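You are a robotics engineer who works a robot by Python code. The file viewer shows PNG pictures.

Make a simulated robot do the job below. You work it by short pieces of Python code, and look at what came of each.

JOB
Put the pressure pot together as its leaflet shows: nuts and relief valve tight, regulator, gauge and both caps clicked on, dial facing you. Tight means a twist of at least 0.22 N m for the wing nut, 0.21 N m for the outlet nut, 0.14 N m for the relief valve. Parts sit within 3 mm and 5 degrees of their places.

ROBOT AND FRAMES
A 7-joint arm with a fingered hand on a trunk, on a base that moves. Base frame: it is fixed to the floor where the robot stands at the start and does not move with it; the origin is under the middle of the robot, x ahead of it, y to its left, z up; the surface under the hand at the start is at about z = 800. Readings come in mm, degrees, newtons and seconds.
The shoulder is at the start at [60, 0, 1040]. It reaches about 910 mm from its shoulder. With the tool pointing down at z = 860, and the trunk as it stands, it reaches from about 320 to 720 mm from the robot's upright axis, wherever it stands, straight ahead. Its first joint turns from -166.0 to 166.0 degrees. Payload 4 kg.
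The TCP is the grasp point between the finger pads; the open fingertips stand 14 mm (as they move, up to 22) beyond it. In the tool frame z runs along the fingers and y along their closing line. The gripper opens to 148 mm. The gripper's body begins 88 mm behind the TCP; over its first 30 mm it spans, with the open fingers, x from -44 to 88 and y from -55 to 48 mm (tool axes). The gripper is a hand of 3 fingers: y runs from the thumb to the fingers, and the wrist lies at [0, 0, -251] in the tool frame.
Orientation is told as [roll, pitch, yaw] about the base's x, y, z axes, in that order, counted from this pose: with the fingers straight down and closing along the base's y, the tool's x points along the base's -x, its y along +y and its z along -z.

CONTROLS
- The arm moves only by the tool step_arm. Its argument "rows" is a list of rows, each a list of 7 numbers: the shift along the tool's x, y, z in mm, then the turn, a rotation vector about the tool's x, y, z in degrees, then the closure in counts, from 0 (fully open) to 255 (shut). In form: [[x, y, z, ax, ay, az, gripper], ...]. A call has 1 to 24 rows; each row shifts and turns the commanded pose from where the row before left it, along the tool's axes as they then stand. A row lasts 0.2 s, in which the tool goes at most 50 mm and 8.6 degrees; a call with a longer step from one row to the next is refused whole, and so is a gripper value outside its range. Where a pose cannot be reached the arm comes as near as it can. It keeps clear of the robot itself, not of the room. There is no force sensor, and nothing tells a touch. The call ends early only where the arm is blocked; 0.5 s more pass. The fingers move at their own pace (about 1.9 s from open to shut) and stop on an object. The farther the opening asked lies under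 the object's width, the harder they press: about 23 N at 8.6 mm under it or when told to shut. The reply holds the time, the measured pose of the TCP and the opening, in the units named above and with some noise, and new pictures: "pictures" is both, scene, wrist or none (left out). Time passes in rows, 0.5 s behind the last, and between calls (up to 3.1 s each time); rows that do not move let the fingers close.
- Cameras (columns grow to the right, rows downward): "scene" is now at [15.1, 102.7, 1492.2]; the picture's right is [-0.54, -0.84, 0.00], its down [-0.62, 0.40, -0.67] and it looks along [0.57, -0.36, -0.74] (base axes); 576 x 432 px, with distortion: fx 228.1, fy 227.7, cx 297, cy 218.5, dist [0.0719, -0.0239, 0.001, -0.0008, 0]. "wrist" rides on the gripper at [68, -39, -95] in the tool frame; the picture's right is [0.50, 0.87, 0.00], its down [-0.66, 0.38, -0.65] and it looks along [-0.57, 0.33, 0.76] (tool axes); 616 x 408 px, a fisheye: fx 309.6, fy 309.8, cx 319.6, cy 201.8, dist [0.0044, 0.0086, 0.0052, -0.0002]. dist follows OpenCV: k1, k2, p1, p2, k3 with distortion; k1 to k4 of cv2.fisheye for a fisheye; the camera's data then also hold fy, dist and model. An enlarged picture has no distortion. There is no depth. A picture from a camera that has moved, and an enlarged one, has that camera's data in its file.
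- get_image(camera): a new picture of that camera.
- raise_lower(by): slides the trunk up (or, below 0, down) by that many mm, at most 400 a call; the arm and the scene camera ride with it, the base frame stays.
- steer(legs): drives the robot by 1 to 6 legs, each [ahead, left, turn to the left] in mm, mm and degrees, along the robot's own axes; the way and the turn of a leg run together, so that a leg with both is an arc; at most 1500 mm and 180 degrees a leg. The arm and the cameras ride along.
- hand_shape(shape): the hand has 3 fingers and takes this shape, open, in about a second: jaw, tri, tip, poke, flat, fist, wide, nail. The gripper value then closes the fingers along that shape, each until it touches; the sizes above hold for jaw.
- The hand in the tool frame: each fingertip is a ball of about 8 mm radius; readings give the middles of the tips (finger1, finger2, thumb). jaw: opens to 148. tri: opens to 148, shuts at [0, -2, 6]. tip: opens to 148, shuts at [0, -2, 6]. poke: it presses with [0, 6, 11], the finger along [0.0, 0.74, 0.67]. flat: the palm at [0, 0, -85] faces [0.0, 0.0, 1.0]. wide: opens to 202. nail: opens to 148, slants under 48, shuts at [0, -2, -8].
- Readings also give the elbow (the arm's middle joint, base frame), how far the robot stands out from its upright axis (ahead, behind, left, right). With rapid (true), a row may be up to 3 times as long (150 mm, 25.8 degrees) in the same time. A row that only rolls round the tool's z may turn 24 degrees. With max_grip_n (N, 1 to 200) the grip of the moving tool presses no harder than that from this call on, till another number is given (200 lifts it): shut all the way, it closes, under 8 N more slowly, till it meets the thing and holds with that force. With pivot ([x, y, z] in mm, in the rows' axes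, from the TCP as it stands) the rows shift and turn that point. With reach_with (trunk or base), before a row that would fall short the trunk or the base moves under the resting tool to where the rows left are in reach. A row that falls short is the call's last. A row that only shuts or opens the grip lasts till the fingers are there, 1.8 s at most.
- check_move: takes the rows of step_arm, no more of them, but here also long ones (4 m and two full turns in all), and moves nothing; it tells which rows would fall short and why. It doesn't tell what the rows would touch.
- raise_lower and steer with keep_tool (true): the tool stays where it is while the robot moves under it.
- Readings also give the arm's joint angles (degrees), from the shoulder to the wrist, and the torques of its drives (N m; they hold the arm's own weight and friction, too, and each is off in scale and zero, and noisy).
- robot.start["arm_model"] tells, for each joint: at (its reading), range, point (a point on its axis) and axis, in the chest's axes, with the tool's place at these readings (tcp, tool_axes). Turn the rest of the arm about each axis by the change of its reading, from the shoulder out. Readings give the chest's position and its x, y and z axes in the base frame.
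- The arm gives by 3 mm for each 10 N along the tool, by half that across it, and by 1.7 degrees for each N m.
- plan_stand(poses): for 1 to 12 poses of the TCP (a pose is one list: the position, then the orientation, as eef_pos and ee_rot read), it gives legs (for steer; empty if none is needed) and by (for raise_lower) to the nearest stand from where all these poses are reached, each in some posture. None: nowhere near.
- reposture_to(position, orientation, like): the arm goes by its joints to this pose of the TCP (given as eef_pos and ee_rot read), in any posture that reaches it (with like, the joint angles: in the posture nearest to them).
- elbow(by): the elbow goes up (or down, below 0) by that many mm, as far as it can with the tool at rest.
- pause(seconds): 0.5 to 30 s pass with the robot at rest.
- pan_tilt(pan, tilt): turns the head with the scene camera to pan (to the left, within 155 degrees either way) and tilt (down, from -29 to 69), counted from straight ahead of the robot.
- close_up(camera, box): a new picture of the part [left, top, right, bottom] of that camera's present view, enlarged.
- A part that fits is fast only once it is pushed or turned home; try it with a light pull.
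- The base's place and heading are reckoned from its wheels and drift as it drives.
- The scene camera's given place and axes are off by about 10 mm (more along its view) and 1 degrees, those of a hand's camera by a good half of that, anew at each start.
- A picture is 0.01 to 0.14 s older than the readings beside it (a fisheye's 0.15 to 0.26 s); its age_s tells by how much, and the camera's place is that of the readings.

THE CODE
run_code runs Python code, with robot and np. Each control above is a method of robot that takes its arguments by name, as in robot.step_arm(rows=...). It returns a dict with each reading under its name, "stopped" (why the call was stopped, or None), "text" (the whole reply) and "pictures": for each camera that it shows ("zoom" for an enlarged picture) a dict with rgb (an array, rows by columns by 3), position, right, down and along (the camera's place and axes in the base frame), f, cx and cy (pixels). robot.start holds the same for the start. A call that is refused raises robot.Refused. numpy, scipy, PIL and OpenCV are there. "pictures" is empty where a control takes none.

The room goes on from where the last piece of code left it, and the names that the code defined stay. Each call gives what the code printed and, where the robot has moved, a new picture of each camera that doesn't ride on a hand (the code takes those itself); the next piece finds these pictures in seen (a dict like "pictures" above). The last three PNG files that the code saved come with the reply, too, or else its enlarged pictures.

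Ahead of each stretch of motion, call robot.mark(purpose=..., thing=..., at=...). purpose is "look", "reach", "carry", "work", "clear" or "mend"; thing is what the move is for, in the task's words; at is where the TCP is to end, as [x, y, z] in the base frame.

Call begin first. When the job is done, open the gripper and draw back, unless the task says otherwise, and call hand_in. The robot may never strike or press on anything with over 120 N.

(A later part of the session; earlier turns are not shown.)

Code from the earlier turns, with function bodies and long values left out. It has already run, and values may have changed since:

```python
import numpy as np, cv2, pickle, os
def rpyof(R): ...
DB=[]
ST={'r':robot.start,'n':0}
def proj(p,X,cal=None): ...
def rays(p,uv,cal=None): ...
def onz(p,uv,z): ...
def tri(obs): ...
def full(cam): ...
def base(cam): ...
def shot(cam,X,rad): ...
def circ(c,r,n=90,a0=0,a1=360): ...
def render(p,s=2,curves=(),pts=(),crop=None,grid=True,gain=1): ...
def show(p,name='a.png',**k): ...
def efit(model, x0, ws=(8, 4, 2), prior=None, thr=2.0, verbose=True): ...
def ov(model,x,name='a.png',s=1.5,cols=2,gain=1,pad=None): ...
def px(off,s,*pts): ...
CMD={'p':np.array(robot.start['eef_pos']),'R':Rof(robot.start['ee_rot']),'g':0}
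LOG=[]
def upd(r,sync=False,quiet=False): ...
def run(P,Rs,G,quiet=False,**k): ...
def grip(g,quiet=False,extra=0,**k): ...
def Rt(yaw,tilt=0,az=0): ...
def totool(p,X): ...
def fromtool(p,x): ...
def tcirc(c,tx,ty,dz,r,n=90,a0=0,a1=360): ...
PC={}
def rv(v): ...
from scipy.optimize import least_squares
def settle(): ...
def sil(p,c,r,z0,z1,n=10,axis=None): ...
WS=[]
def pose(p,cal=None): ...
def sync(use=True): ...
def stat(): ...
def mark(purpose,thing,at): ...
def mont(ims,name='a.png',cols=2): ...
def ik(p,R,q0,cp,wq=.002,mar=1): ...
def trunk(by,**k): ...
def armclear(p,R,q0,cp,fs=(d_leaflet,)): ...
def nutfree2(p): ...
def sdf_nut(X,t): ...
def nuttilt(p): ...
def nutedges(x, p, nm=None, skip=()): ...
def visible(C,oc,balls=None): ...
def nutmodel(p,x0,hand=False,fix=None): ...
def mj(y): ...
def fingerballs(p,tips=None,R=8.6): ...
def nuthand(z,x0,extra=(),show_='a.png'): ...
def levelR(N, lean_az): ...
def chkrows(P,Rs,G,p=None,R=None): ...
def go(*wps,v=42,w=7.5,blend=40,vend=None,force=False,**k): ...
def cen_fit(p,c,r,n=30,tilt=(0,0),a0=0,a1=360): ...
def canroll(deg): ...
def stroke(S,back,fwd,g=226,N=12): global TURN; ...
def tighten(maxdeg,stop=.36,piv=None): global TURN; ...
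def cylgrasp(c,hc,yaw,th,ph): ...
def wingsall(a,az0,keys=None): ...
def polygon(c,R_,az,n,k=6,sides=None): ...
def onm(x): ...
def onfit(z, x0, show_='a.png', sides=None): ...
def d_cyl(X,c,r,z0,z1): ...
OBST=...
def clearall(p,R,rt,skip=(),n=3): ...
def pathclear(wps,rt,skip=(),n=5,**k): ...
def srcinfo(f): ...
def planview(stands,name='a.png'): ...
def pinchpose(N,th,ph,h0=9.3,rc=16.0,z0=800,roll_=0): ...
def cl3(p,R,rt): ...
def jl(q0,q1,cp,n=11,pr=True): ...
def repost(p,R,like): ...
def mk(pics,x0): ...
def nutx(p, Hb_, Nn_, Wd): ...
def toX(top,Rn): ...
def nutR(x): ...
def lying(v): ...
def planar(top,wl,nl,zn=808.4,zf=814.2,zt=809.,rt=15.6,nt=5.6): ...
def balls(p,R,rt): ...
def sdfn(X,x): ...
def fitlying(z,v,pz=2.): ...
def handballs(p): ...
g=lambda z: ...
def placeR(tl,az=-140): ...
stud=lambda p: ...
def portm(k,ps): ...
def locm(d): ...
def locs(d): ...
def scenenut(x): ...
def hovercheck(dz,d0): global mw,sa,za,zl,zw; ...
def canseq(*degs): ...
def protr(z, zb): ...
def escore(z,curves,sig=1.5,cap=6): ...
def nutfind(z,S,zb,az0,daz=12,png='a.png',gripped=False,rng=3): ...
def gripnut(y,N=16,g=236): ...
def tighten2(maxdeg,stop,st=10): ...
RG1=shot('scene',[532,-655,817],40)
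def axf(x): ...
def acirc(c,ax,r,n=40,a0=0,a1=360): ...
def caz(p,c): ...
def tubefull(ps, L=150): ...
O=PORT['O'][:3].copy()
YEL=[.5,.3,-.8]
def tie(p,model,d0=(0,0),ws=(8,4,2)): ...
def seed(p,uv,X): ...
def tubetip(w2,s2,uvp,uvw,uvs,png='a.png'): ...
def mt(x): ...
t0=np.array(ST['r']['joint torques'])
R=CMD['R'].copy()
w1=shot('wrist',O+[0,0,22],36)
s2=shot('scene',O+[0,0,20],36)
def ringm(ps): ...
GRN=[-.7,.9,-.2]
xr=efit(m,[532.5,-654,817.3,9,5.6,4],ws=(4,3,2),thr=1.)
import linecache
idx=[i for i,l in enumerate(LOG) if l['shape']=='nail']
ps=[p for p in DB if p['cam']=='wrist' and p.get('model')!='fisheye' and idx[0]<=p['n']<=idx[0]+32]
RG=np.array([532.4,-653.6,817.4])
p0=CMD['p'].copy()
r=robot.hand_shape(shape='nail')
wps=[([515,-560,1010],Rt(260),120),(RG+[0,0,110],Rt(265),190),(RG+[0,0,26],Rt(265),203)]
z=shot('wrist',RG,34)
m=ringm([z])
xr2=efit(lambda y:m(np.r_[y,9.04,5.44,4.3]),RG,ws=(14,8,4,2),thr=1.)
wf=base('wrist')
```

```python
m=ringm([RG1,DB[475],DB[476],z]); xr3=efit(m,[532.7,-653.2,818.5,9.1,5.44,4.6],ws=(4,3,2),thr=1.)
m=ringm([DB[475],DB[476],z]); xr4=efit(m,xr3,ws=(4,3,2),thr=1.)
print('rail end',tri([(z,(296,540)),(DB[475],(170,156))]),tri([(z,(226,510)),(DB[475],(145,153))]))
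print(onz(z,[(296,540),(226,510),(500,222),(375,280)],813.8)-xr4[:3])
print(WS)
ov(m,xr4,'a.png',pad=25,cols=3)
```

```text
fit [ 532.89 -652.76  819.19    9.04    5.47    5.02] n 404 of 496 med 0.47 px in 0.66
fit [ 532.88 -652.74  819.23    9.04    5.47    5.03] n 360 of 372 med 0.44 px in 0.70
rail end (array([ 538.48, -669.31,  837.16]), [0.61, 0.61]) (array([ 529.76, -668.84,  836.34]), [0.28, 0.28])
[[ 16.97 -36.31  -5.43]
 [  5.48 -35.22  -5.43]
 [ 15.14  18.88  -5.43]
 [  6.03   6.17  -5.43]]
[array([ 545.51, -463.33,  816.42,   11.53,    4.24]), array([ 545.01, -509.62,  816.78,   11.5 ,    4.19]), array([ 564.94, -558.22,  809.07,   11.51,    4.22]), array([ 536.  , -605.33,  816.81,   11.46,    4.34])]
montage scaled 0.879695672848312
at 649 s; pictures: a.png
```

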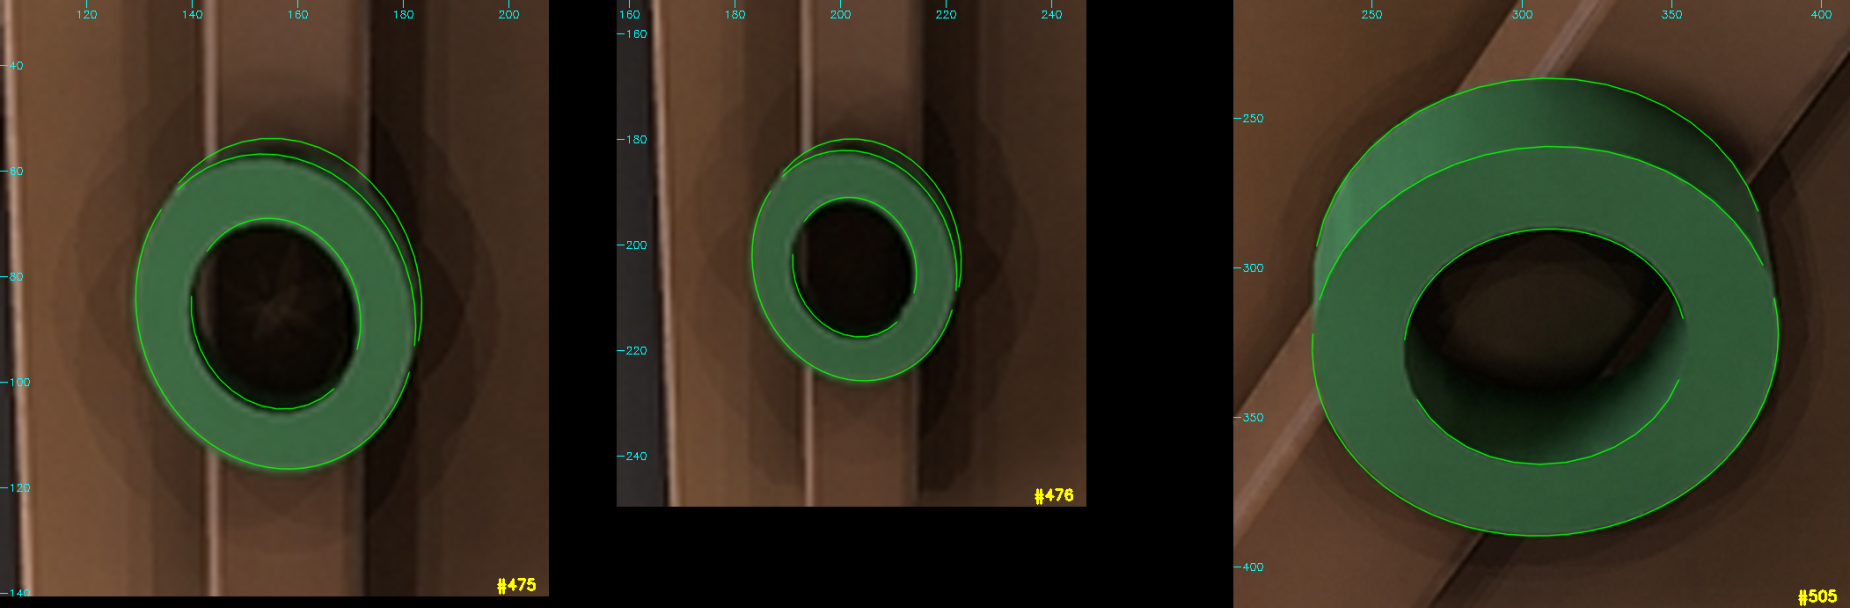

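```python
c=np.array([532.85,-652.65,819.2])
go((c+[0,0,8],None,203),(c+[0,0,-5.5],None,203),v=12,vend=3,blend=5)
grip(255,max_grip_n=5)
mark('carry','green ring',O+[0,0,6])
go((CMD['p']+[0,0,20],None),v=8,quiet=True); settle(); stat()
z=shot('wrist',CMD['p']+[0,0,4],28); show(z,'a.png',s=1.5,gain=1.2)
```

```text
t 650.6 pos [ 532.57 -654.22  814.8 ] rot [ -0.1   -0.1  -95.14] err [-0.28 -1.57  1.1 ] [-0.08  0.1  -0.11] gap 30.4 g 203 
  q [11.6, 48.5, -23.0, 100.9, 29.1, 36.7, -51.3] tq [0.38, -16.86, -2.29, -4.1, 0.01, -0.02, -0.04] 
  tips [[20.2, 11.2, -8.2], [-19.3, 11.6, -8.2], [-0.6, -23.4, -8.7]] chest [77.5, -381.9, 1106.1] 
t 651.9 pos [ 533.47 -654.01  813.7 ] rot [  0.    -0.1  -95.14] err [ 0.62 -1.36  0.  ] [-0.09  0.   -0.11] gap 13.3 g 255 
  q [11.6, 48.5, -23.0, 100.8, 29.2, 36.7, -51.2] tq [1.04, -15.31, -3.31, -3.3, -0.46, 0.39, -0.01] 
  tips [[11.9, 8.5, -8.0], [-12.1, 6.1, -8.0], [0.0, -13.8, -8.8]] chest [77.8, -382.0, 1106.1] 
t 653.8 pos [ 532.66 -653.52  834.  ] rot [  0.    -0.1  -95.14] err [-0.19 -0.87  0.3 ] [-0.09  0.   -0.11] gap 13.0 g 255 
  q [10.8, 46.0, -24.1, 101.2, 27.9, 38.7, -50.3] tq [0.24, -15.73, -2.42, -4.64, -0.05, 0.06, -0.03] 
  tips [[12.1, 8.3, -8.4], [-11.7, 6.0, -9.1], [-0.1, -14.3, -8.1]] chest [77.4, -381.9, 1106.1]
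at 654 s; pictures: scene, a.png
```

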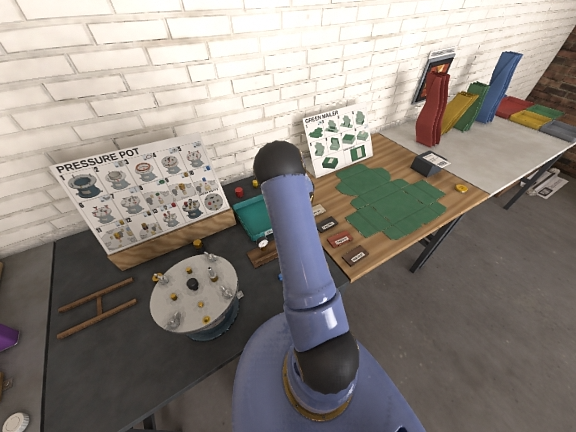

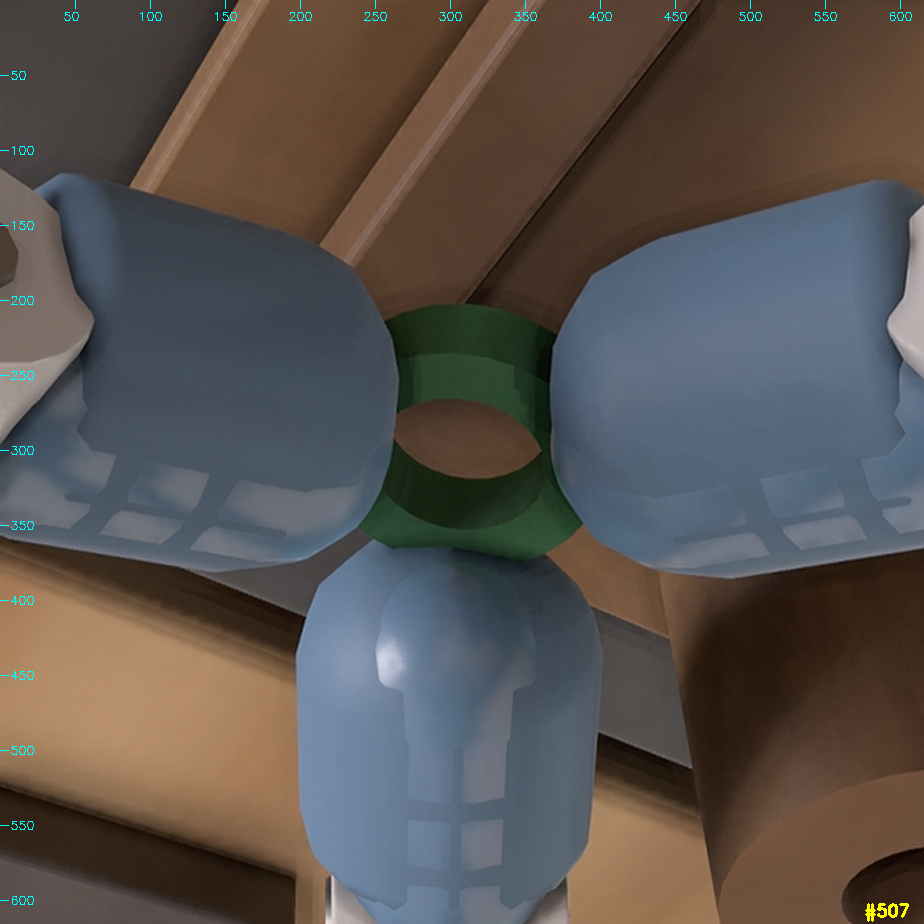

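```python
def grnfit(z,c0,ws=(10,6,3,2),tl=(0,0)):
    a=caz(z,c0)
    def m(x):
        T=lambda dz,r,n,a0,a1:(z,tcirc(x[:3],x[3],x[4],dz,r,n,a+a0,a+a1),0)
        return [T(0,9.04,12,-20,20),T(-5,9.04,14,-26,26),T(0,5.47,16,-45,55),T(0,5.47,18,125,235),T(-5,5.47,16,135,225),T(0,9.04,8,115,140),T(0,9.04,8,-140,-115)]
    x=efit(m,np.r_[c0,tl],ws=ws,thr=.8,prior=lambda x:x[3:]/6); print('in hand',totool(z,x[:3]),'tilt',x[3:]); return x,m
c0=onz(z,px(0,1.5,(463,463)),fromtool(z,[0,0,-5])[2])[0]
xg,mg=grnfit(z,c0); GH=totool(z,xg[:3]); GN=rv([xg[3],xg[4],0])[:,2]@z['TR']
show(z,'b.png',s=3,crop=[200,160,420,400],curves=[k[1] for k in mg(xg)],gain=1.6)
```

```text
fit [ 532.92 -652.09  838.72    3.32   -8.62] n 89 of 92 med 0.16 px in 0.98
in hand [ 0.56  0.02 -5.02] tilt [ 3.32 -8.62]
at 654 s; pictures: b.png
```

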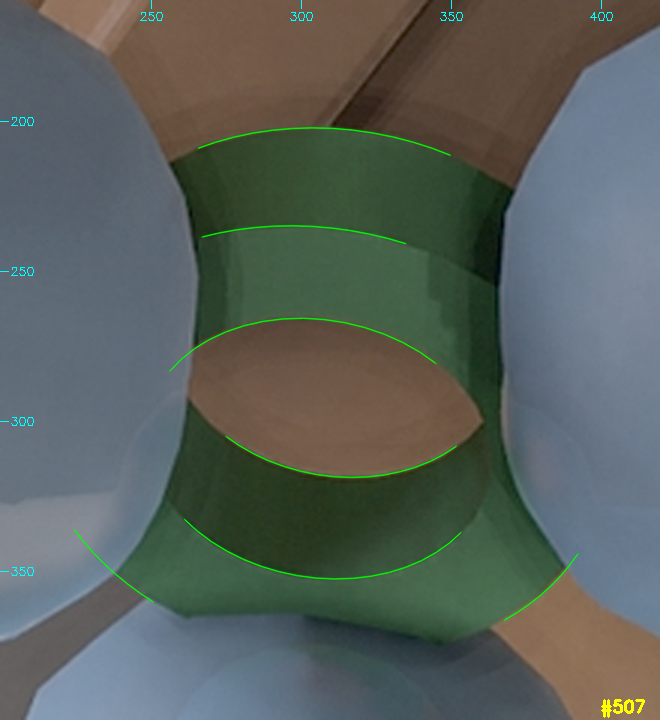

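```python
def levelY(N,yaw,frac=1.):
    R=Rt(yaw); v=R@N; ax=np.cross(v,[0,0,1.]); s=np.linalg.norm(ax); return rv(ax/s*np.degrees(np.arctan2(s,v[2]))*frac)@R
TOP=O+[0,0,40.]
R=levelY(GN,228,.9); hov=TOP+[1.2,-1.0,5+7]-R@GH; print(rpyof(R))
wps=[([525,-620,920],None,255),([495,-400,1055],R,255),(hov+[0,0,16],R,255),(hov,R,255)]
go(*wps,v=36,blend=40,vend=3); settle(); sync()
z=shot('wrist',TOP+[0,0,2],28); s2=shot('scene',O+[0,0,30],36)
xg,mg=grnfit(z,fromtool(z,GH),tl=(0,0))
mont([render(z,s=1.4,curves=[k[1] for k in mg(xg)]+[circ(TOP,3),circ(O,9.46)],gain=1.3),render(s2,s=1.7,curves=[circ(TOP,3),circ(xg[:3],9.04)])],'a.png')
```

```text
[  -7.48   -3.65 -131.76]
t 657.4 pos [ 478.67 -298.43 1027.1 ] rot [  -7.5    -3.7  -131.64] err [-1.09 -1.6  -0.62] [-0.02  0.04  0.12] gap 13.1 g 255 
  q [-49.3, 12.8, -36.2, 114.2, 12.3, 63.7, 43.8] tq [0.42, -9.43, -1.17, -5.84, 0.09, 0.1, -0.05] 
  tips [[12.1, 8.3, -8.4], [-11.7, 6.0, -9.1], [0.3, -14.2, -9.1]] chest [78.0, -383.4, 1105.5] 
fit [ 480.93 -297.37 1032.21   -0.07    1.75] n 86 of 92 med 0.22 px in 0.94
in hand [ 0.53  0.62 -4.68] tilt [-0.07  1.75]
montage scaled 0.9448416751787538
at 658 s; pictures: scene, a.png
```

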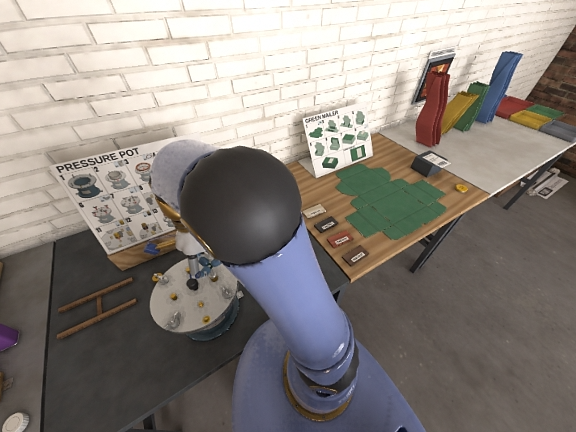

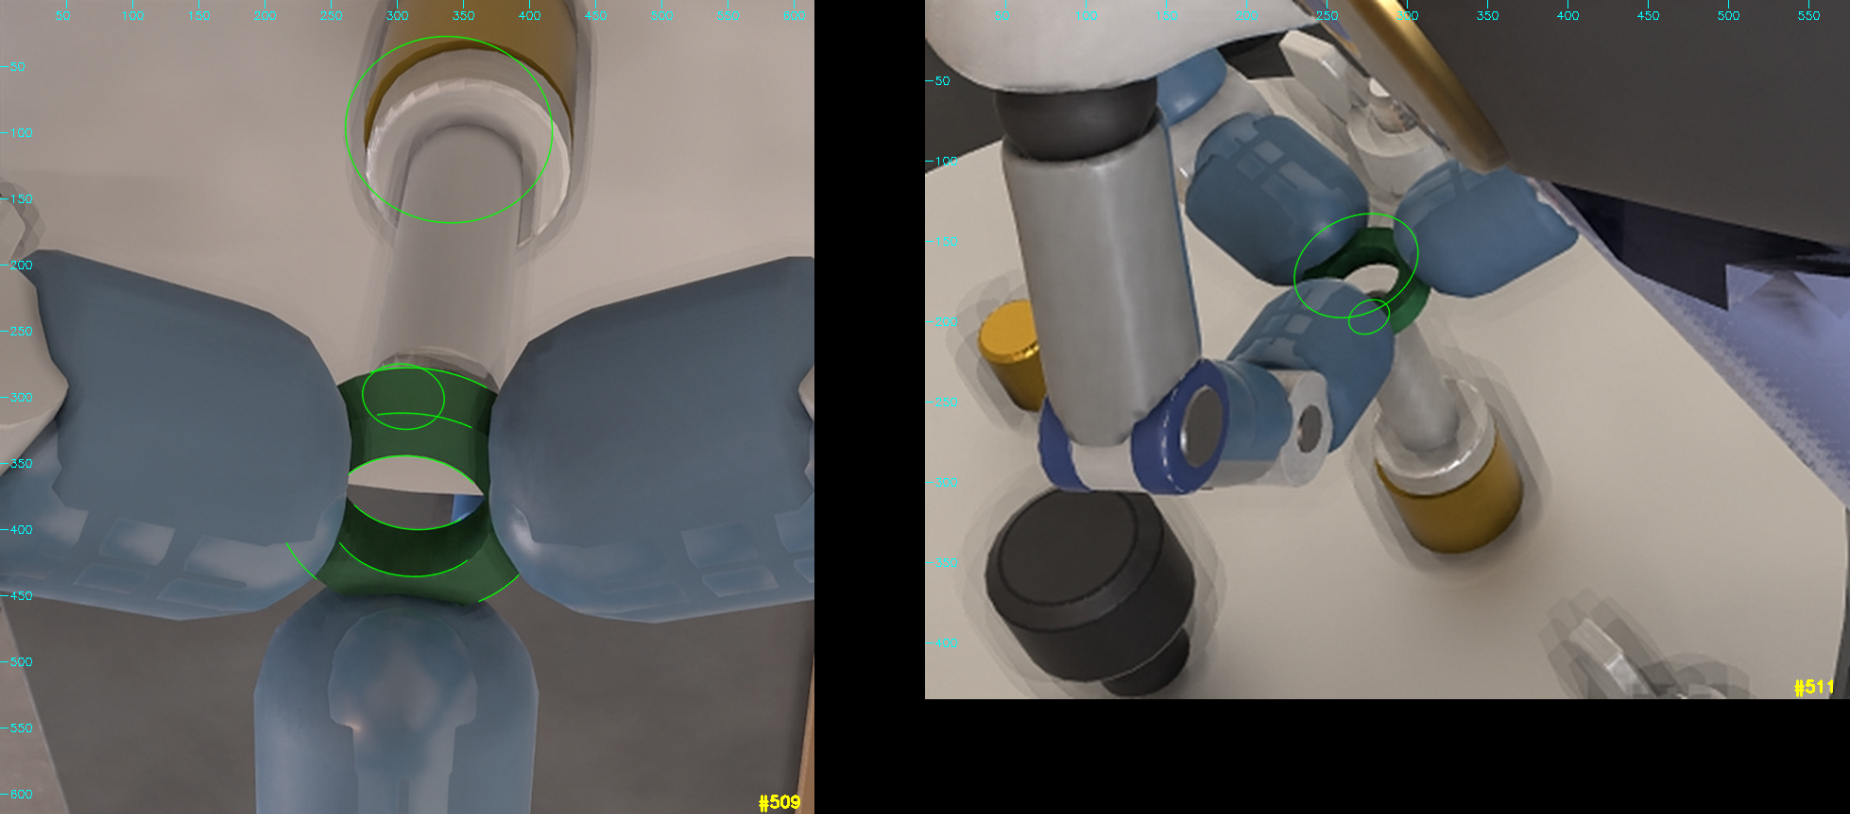

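```python
def tubeparts(p,tp,top=True):
    # tp: xy of the tube's top; the collar is taken as centred on the port
    a=caz(p,O); ax=np.r_[tp-O[:2],58.]; ax/=np.linalg.norm(ax); c=np.r_[tp,O[2]+40]
    return [(p,s_,0) for s_ in sil(p,c,5.0,-30,-12 if p['cam']=='wrist' else -14,14,ax)]
def portparts(p,collar=True):
    a=caz(p,O); out=[(p,s_,0) for s_ in sil(p,O,9.44,965,978,10)]
    if p['cam']=='scene': out+=[(p,circ([O[0],O[1],962.6],9.44,20,a-65,a+65),0,YEL),(p,circ(O,9.44,20,a-65,a+65),0,YEL)]
    else: out+=[(p,circ(O,9.44,20,a-75,a+75),0)]
    return out
zw=shot('wrist',O+[0,0,15],42)
ds=tie(s2,lambda:portparts(s2))
d0=seed(zw,proj(zw,O)[0],O)
dwr=tie(zw,lambda:portparts(zw)+[(zw,circ([O[0],O[1],962.6],9.44,20,caz(zw,O)-60,caz(zw,O)+60),0,YEL)],d0=(-1.5,.8),ws=(10,6,3,2))
tp=efit(lambda t:tubeparts(s2,t)+tubeparts(z,t)+tubeparts(zw,t),O[:2],ws=(6,3,2),thr=1); print('tube top',tp-O[:2])
xg,mg=grnfit(z,fromtool(z,totool(z,xg[:3]))+np.r_[dwr,0],tl=xg[3:])
def rs(x):
    a=caz(s2,x); T=lambda dz,r,n,a0,a1:(s2,tcirc(x[:3],x[3],x[4],dz,r,n,a+a0,a+a1),0,GRN)
    return [T(-5,9.04,14,15,70),T(-5,5.47,14,150,215),T(0,9.04,8,160,185),T(0,5.47,8,10,50)]
xg2=efit(lambda x:mg(x)+rs(x),xg,ws=(6,3,2),thr=.8,prior=lambda x:x[3:]/6)
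print('ring bottom - tube top',xg2[:3]-[0,0,5]-np.r_[tp,O[2]+40])
mont([render(zw,s=1.4,curves=[k[1] for k in mg(xg2)+portparts(zw)+tubeparts(zw,tp)],gain=1.3),render(s2,s=3.5,crop=[200,110,420,360],curves=[k[1] for k in rs(xg2)+portparts(s2)+tubeparts(s2,tp)])],'a.png')
```

```text
fit [-0.07  0.07] n 55 of 60 med 0.45 px in 0.67
fit [-1.61  0.55] n 55 of 60 med 0.30 px in 0.76
fit [ 480.27 -296.32] n 76 of 84 med 0.39 px in 0.71
tube top [ 0.63 -0.69]
fit [ 479.34 -296.83 1032.2    -0.09    1.9 ] n 88 of 92 med 0.23 px in 0.92
in hand [-0.12 -0.92 -4.43] tilt [-0.09  1.9 ]
fit [ 479.16 -297.32 1031.6    -0.55    1.42] n 123 of 136 med 0.36 px in 0.80
ring bottom - tube top [-1.11 -0.99  5.95]
at 658 s; pictures: a.png
```

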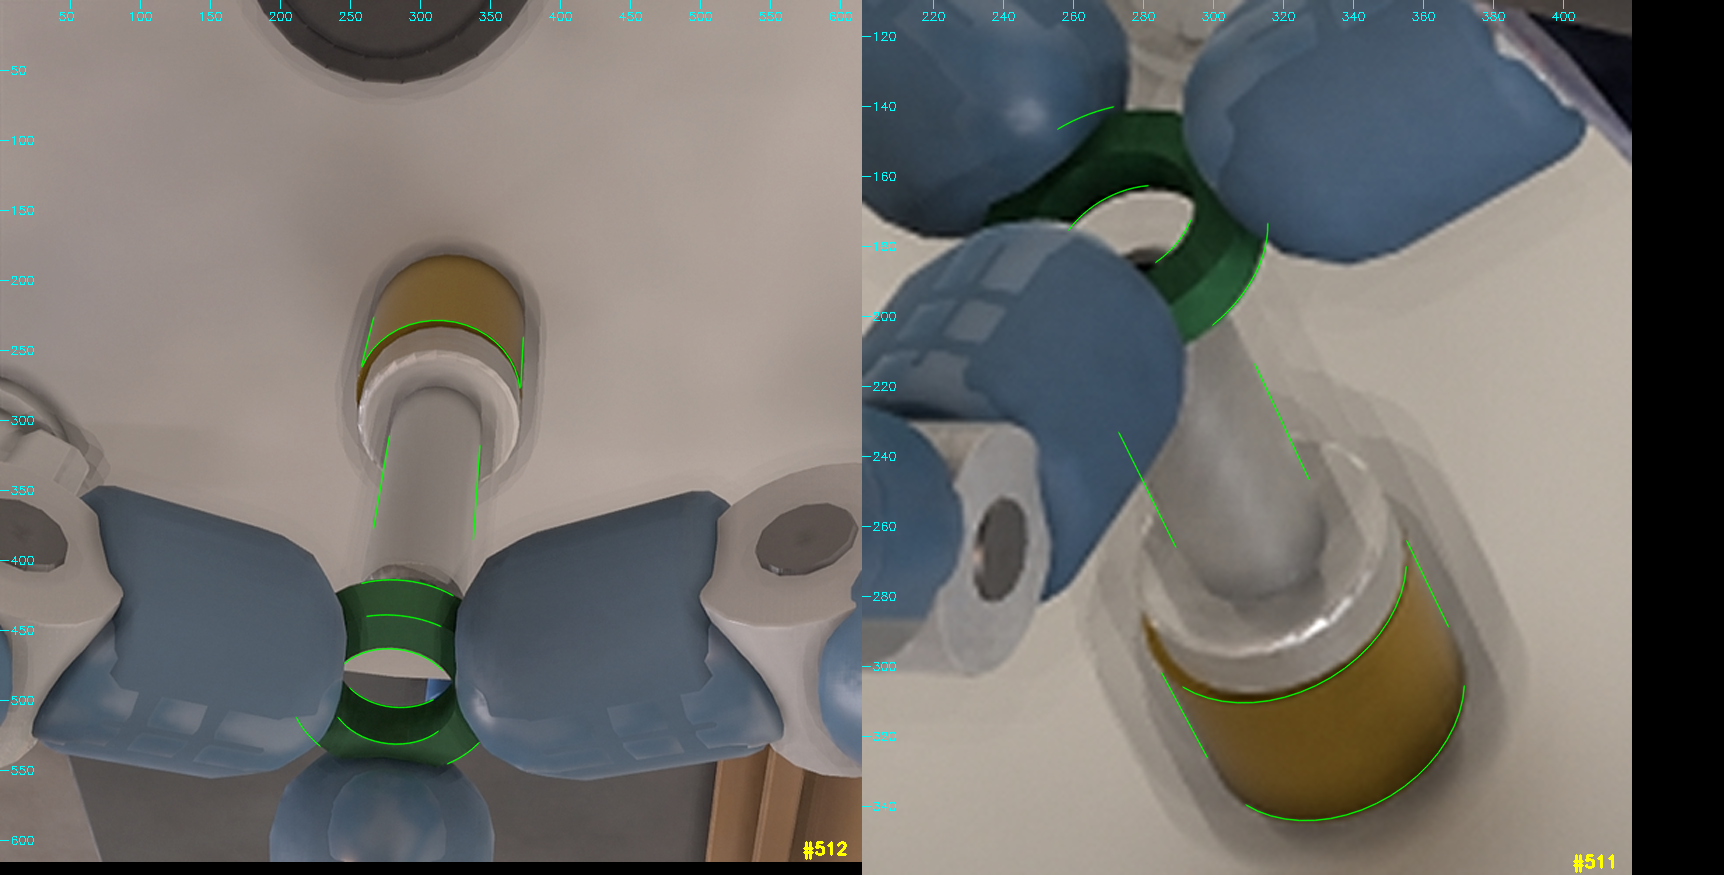

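```python
t0=np.array(ST['r']['joint torques']); p0=CMD['p'].copy(); R=CMD['R'].copy(); c=np.array([1.1,1.0,0])
run(np.array([p0+c+[0,0,-d] for d in (1.2,2.8,4.4,6,7.6,9.4,11.6,14)]),[R]*8,[255]*8)
z=shot('wrist',CMD['p']+[0,0,-2],30); s2=shot('scene',O+[0,0,30],36)
print(np.array(ST['r']['joint torques'])-t0)
mont([render(z,s=1.4,gain=1.3),render(s2,s=3.5,crop=[200,110,420,360])],'a.png')
```

```text
t 659.8 pos [ 480.65 -296.11 1014.  ] rot [  -7.6    -3.6  -131.64] err [0.07 0.06 0.31] [0.1  0.05 0.08] gap 13.1 g 255 
  q [-48.7, 14.4, -35.7, 115.0, 13.5, 61.6, 42.8] tq [0.14, -9.59, -1.15, -5.58, 0.0, 0.12, 0.0] 
  tips [[12.1, 8.3, -8.4], [-11.7, 6.0, -9.1], [0.3, -14.2, -9.1]] chest [78.1, -383.4, 1105.5] 
[ 0.02 -0.49 -0.03  0.39 -0.03 -0.06  0.02]
at 660 s; pictures: scene, a.png
```

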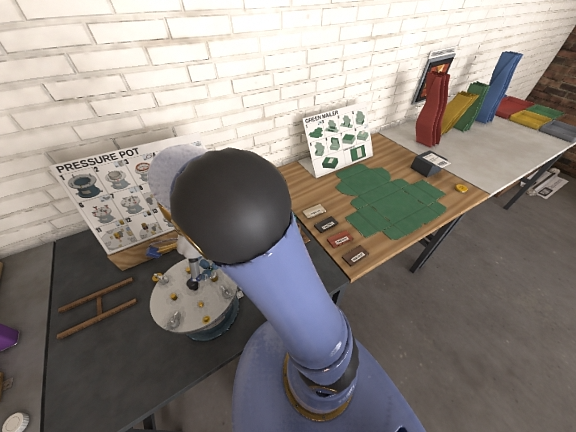

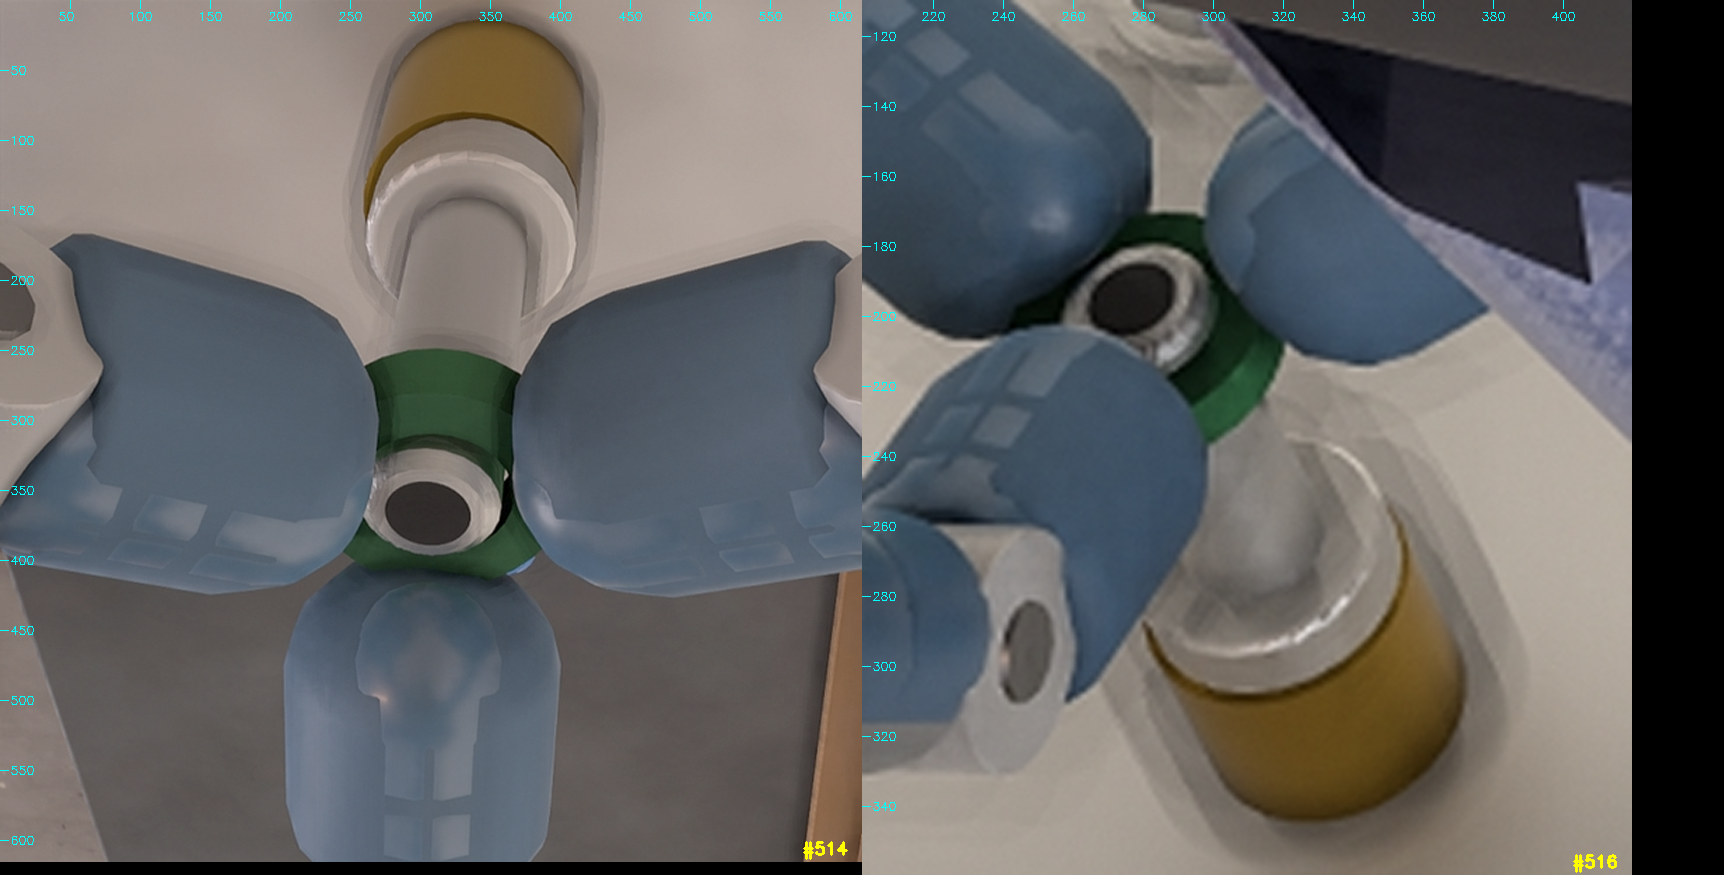

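```python
t0=np.array(ST['r']['joint torques']); p0=CMD['p'].copy(); R=CMD['R'].copy()
go((p0+[-.6,.4,-25.8],None,255),v=10,vend=2); print(np.array(ST['r']['joint torques'])-t0)
mark('clear','green ring',O+[0,0,70])
grip(208,quiet=True); settle()
z=shot('wrist',O+[0,0,14],32); s2=shot('scene',O+[0,0,30],36)
mont([render(z,s=1.4,gain=1.3),render(s2,s=3.5,crop=[200,110,420,360])],'a.png')
```

```text
t 661.2 pos [ 480.43 -294.62  988.2 ] rot [  -7.4    -3.6  -131.44] err [0.46 1.15 0.31] [-0.04 -0.1   0.29] gap 13.1 g 255 
  q [-47.6, 16.9, -34.6, 117.1, 15.5, 57.5, 40.9] tq [0.35, -9.66, -1.21, -5.28, 0.03, 0.12, 0.0] 
  tips [[12.1, 8.3, -8.4], [-11.7, 6.0, -9.1], [0.3, -14.2, -9.1]] chest [78.1, -383.4, 1105.5] 
[ 0.21 -0.07 -0.06  0.3   0.03  0.    0.  ]
at 663 s; pictures: scene, a.png
```

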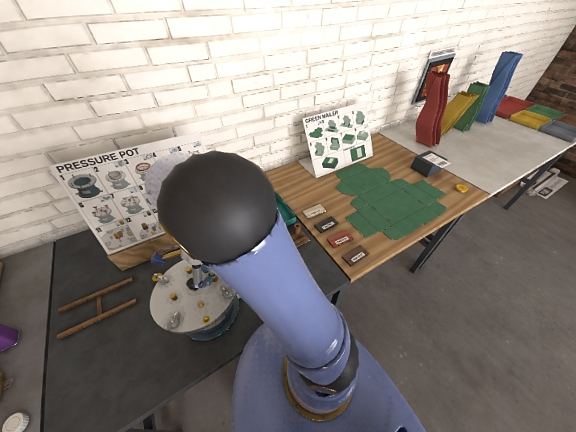

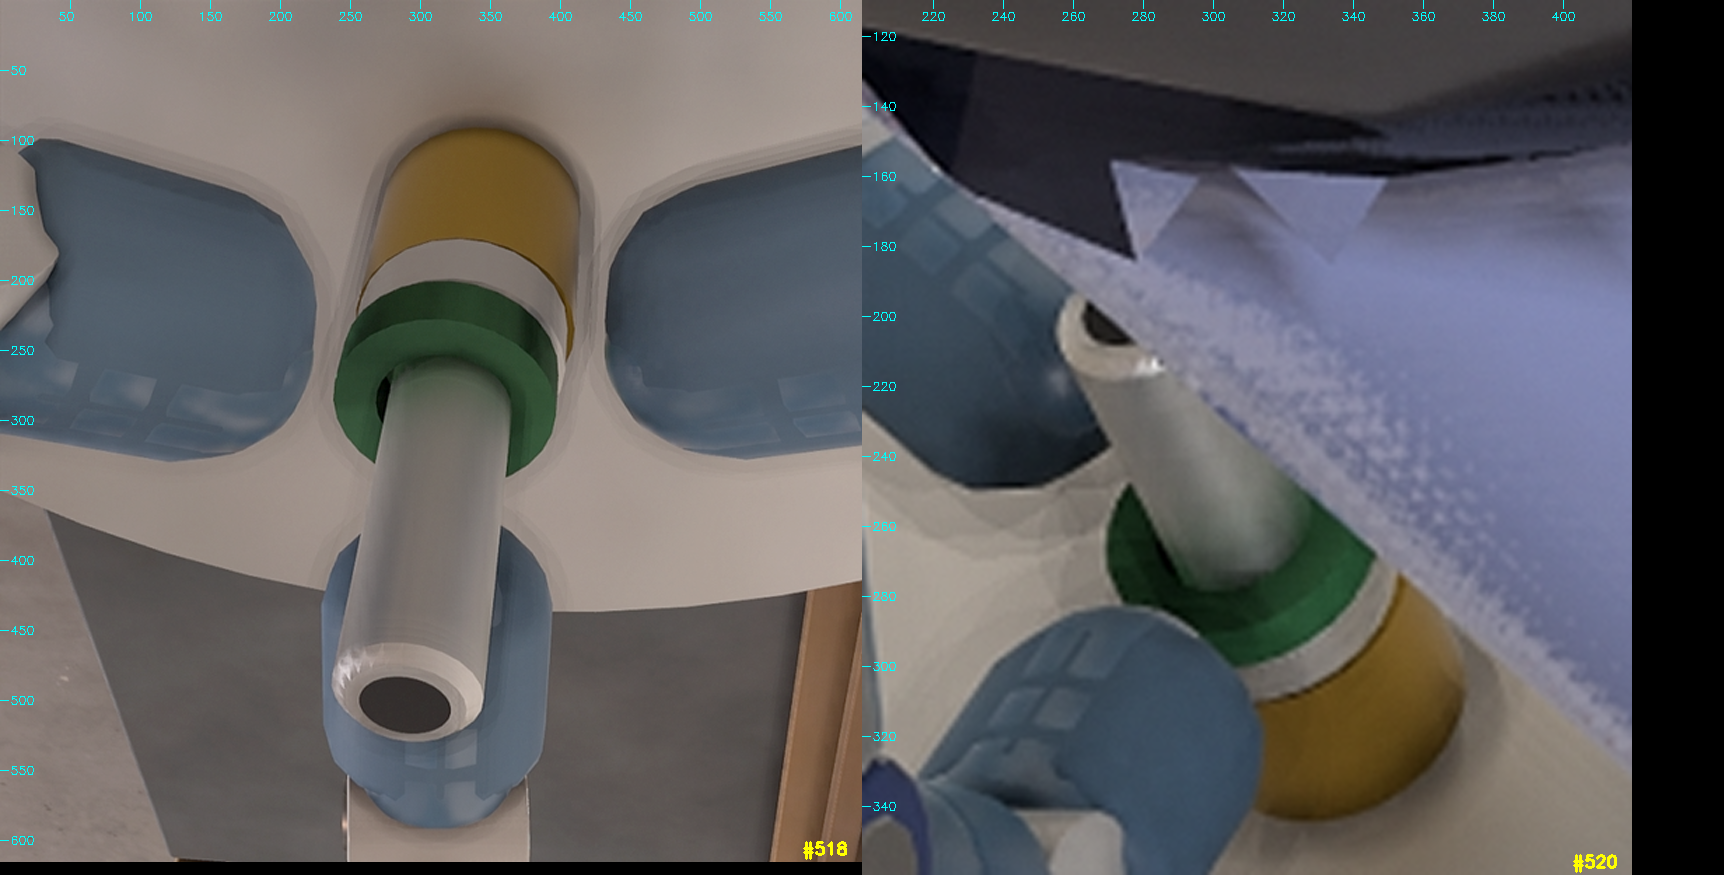

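```python
pw,ps=DB[501],DB[503]
uw=px(0,1.3*.94484,(97,305))[0]; us=px([925,0],1.7*.94484,(1388,476))[0]; us2=px([925,0],1.7*.94484,(1329,513))[0]
print(pw['tips'])
def f(v): return np.r_[proj(pw,fromtool(pw,[v[2],-v[0],v[1]]))[0]-uw, proj(ps,fromtool(pw,[-v[2],-v[0],v[1]]))[0]-us]
s=least_squares(f,[38,-8,9]); print('distal joint r,z,halfwidth',s.x,s.fun)
o,d=rays(ps,us2); ot=totool(pw,o); dt=d[0]@pw['TR']; print('middle',ot+dt*(-10.5-ot[0])/dt[0])
# side view of finger 2 in #393
p3=DB[393]; p4=DB[394]; print(p4['tips'])
u2=np.array([-.866,.5,0]); t2=np.array([.5,.866,0])
for nm,pt,off in [('dj',(275,478),9),('mj',(398,386),10),('tip end',(148,495),0),('tip low',(190,547),0),('tip low2',(255,535),0),('tip top',(200,448),0),('dj out',(290,512),8),('link out',(350,455),5),('mj out',(430,415),9)]:
    o,d=rays(p3,px(0,2,pt)); ot=totool(p4,o); dt=d[0]@p4['TR']; sg=np.sign(ot@t2); X=ot+dt*(sg*off-ot@t2)/(dt@t2); print(nm,round(X@u2,1),round(X[2],1),'view',np.round([dt@u2,dt@t2,dt[2]],2))
```

```text
[[ 19.5  10.2   6. ]
 [-19.   10.9   6.2]
 [ -0.2 -23.6   5.8]]
distal joint r,z,halfwidth [ 32.24 -11.8    7.16] [-0.39 -1.66 -2.77 -3.12]
middle [-10.5  -54.88 -43.16]
[[ 16.2   8.9   5.8]
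 [-15.6   9.2   5.9]
 [ -0.5 -17.1   5.6]]
dj 34.5 -7.8 view [-0.06  0.96  0.28]
mj 47.7 -38.8 view [-0.04  0.97  0.23]
tip end 11.6 12.0 view [-0.09  0.95  0.3 ]
tip low 25.4 17.5 view [-0.07  0.95  0.31]
tip low2 36.5 8.1 view [-0.05  0.95  0.3 ]
tip top 16.3 -2.7 view [-0.09  0.96  0.28]
dj out 41.0 -2.6 view [-0.05  0.96  0.29]
link out 46.0 -19.2 view [-0.04  0.97  0.26]
mj out 56.9 -36.5 view [-0.02  0.97  0.23]
at 663 s; pictures: none, as the robot has not moved
```

```python
def fingerview(ps,pw,k,off=0,dT=np.zeros(3),px_=600):
    al=np.radians([30,150,270][k]); u=np.array([np.cos(al),np.sin(al),0]); t=np.array([-np.sin(al),np.cos(al),0])
    kk=PC.get(('wrist',pw['n'])); T=pw['T']+dT+(kk[3:] if kk is not None else 0); TR=(rv(kk[:3]) if kk is not None else np.eye(3))@pw['TR']
    o,_=pose(ps); ot=(o-T)@TR; sg=np.sign(ot@t); print('view',np.round(np.array([ot@u,ot@t,ot[2]])/np.linalg.norm(ot),2),pw['tips'][k])
    rr=np.linspace(0,75,px_); zz=np.linspace(-50,25,px_); Rr,Zz=np.meshgrid(rr,zz)
    X=T+(Rr.ravel()[:,None]*u+Zz.ravel()[:,None]*[0,0,1]+sg*off*t)@TR.T
    uv=proj(ps,X).astype(np.float32).reshape(px_,px_,2); im=cv2.remap(ps['rgb'],uv[...,0],uv[...,1],cv2.INTER_CUBIC); s=px_/75
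    for r_ in range(0,76,10):
        for z_ in range(-50,26,10): cv2.drawMarker(im,(int(r_*s),int((z_+50)*s)),(0,255,255),cv2.MARKER_CROSS,6,1)
        cv2.putText(im,str(r_),(int(r_*s),12),0,.45,(0,255,255),1)
    for z_ in range(-40,26,10): cv2.putText(im,str(z_),(2,int((z_+50)*s)),0,.45,(0,255,255),1)
    tp=pw['tips'][k]; cv2.circle(im,(int(tp@u*s),int((tp[2]+50)*s)),int(8*s),(0,255,0),1)
    return im
ims=[fingerview(DB[413],DB[411],1,0),fingerview(DB[393],DB[394],1,0),fingerview(DB[503],DB[501],1,0,np.array([-1.4,1,0])),fingerview(DB[413],DB[411],1,9.5),fingerview(DB[501],DB[501],2,9.5),fingerview(DB[501],DB[501],0,9.5)]
mont(ims,'a.png',3)
```

```text
view [ 0.08  0.75 -0.65] [-12.2   6.6   4.3]
view [ 0.11  0.95 -0.28] [-15.6   9.2   5.9]
view [-0.01  0.56 -0.83] [-19.   10.9   6.2]
view [ 0.08  0.75 -0.65] [-12.2   6.6   4.3]
view [ 0.37  0.54 -0.75] [ -0.2 -23.6   5.8]
view [ 0.28 -0.59 -0.75] [19.5 10.2  6. ]
at 663 s; pictures: a.png
```

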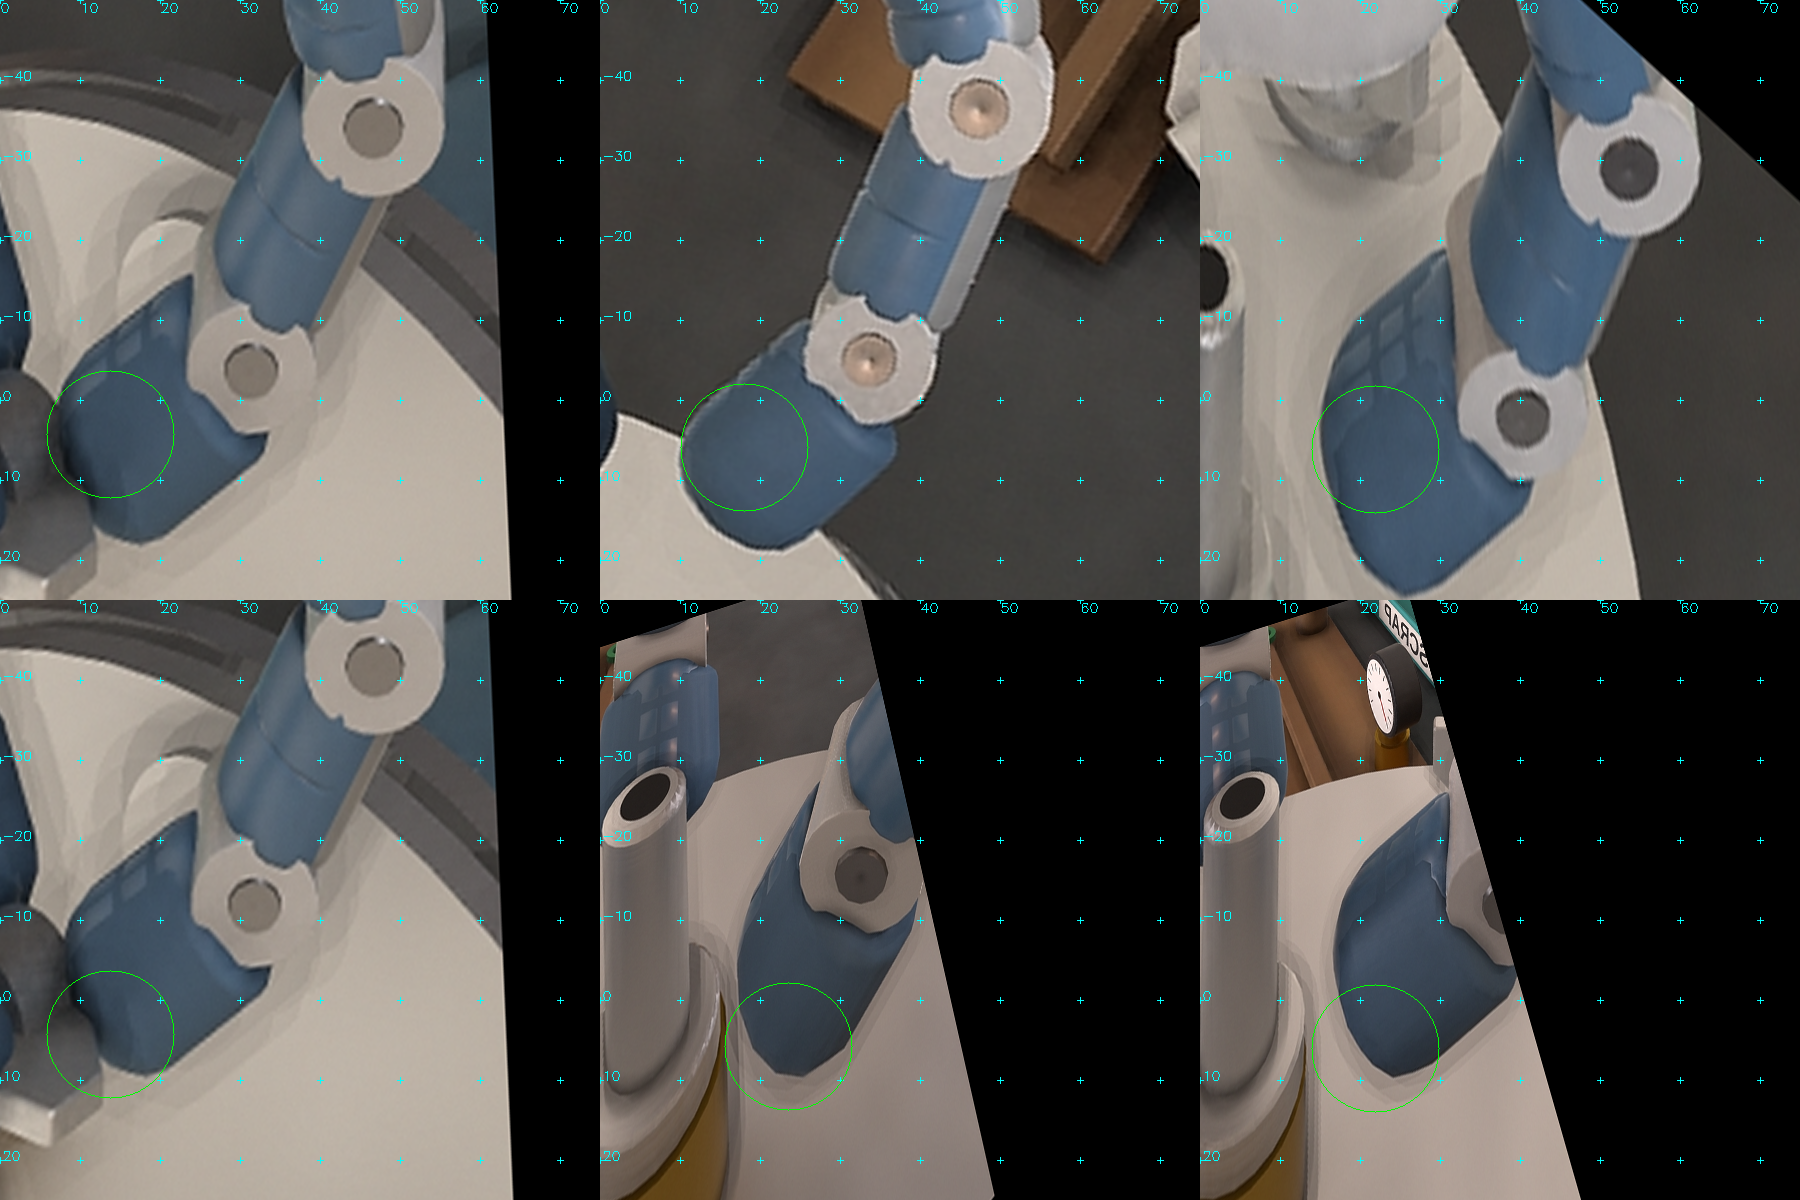

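```python
import linecache,re
ks=sorted([k for k in linecache.cache if k.startswith('code')],key=lambda k:int(re.sub(r'\D','',k) or 0))
a=full('scene'); show(a,'a.png',s=2.5)
b=shot('scene',[486,-255,985],120); show(b,'b.png',s=2.5)
w=full('wrist'); show(w,'c.png',s=2)
stat()
```

```text
t 662.9 pos [ 480.33 -294.72  988.2 ] rot [  -7.4    -3.6  -131.54] err [0.36 1.05 0.31] [-0.04 -0.1   0.19] gap 26.1 g 208 
  q [-47.6, 16.9, -34.7, 117.2, 15.5, 57.5, 40.9] tq [0.16, -9.7, -1.35, -5.57, 0.02, 0.15, -0.01] 
  tips [[18.2, 10.6, -8.1], [-18.0, 10.1, -8.2], [-0.1, -20.9, -8.7]] chest [78.1, -383.4, 1105.5]
at 663 s; pictures: a.png, b.png, c.png
```

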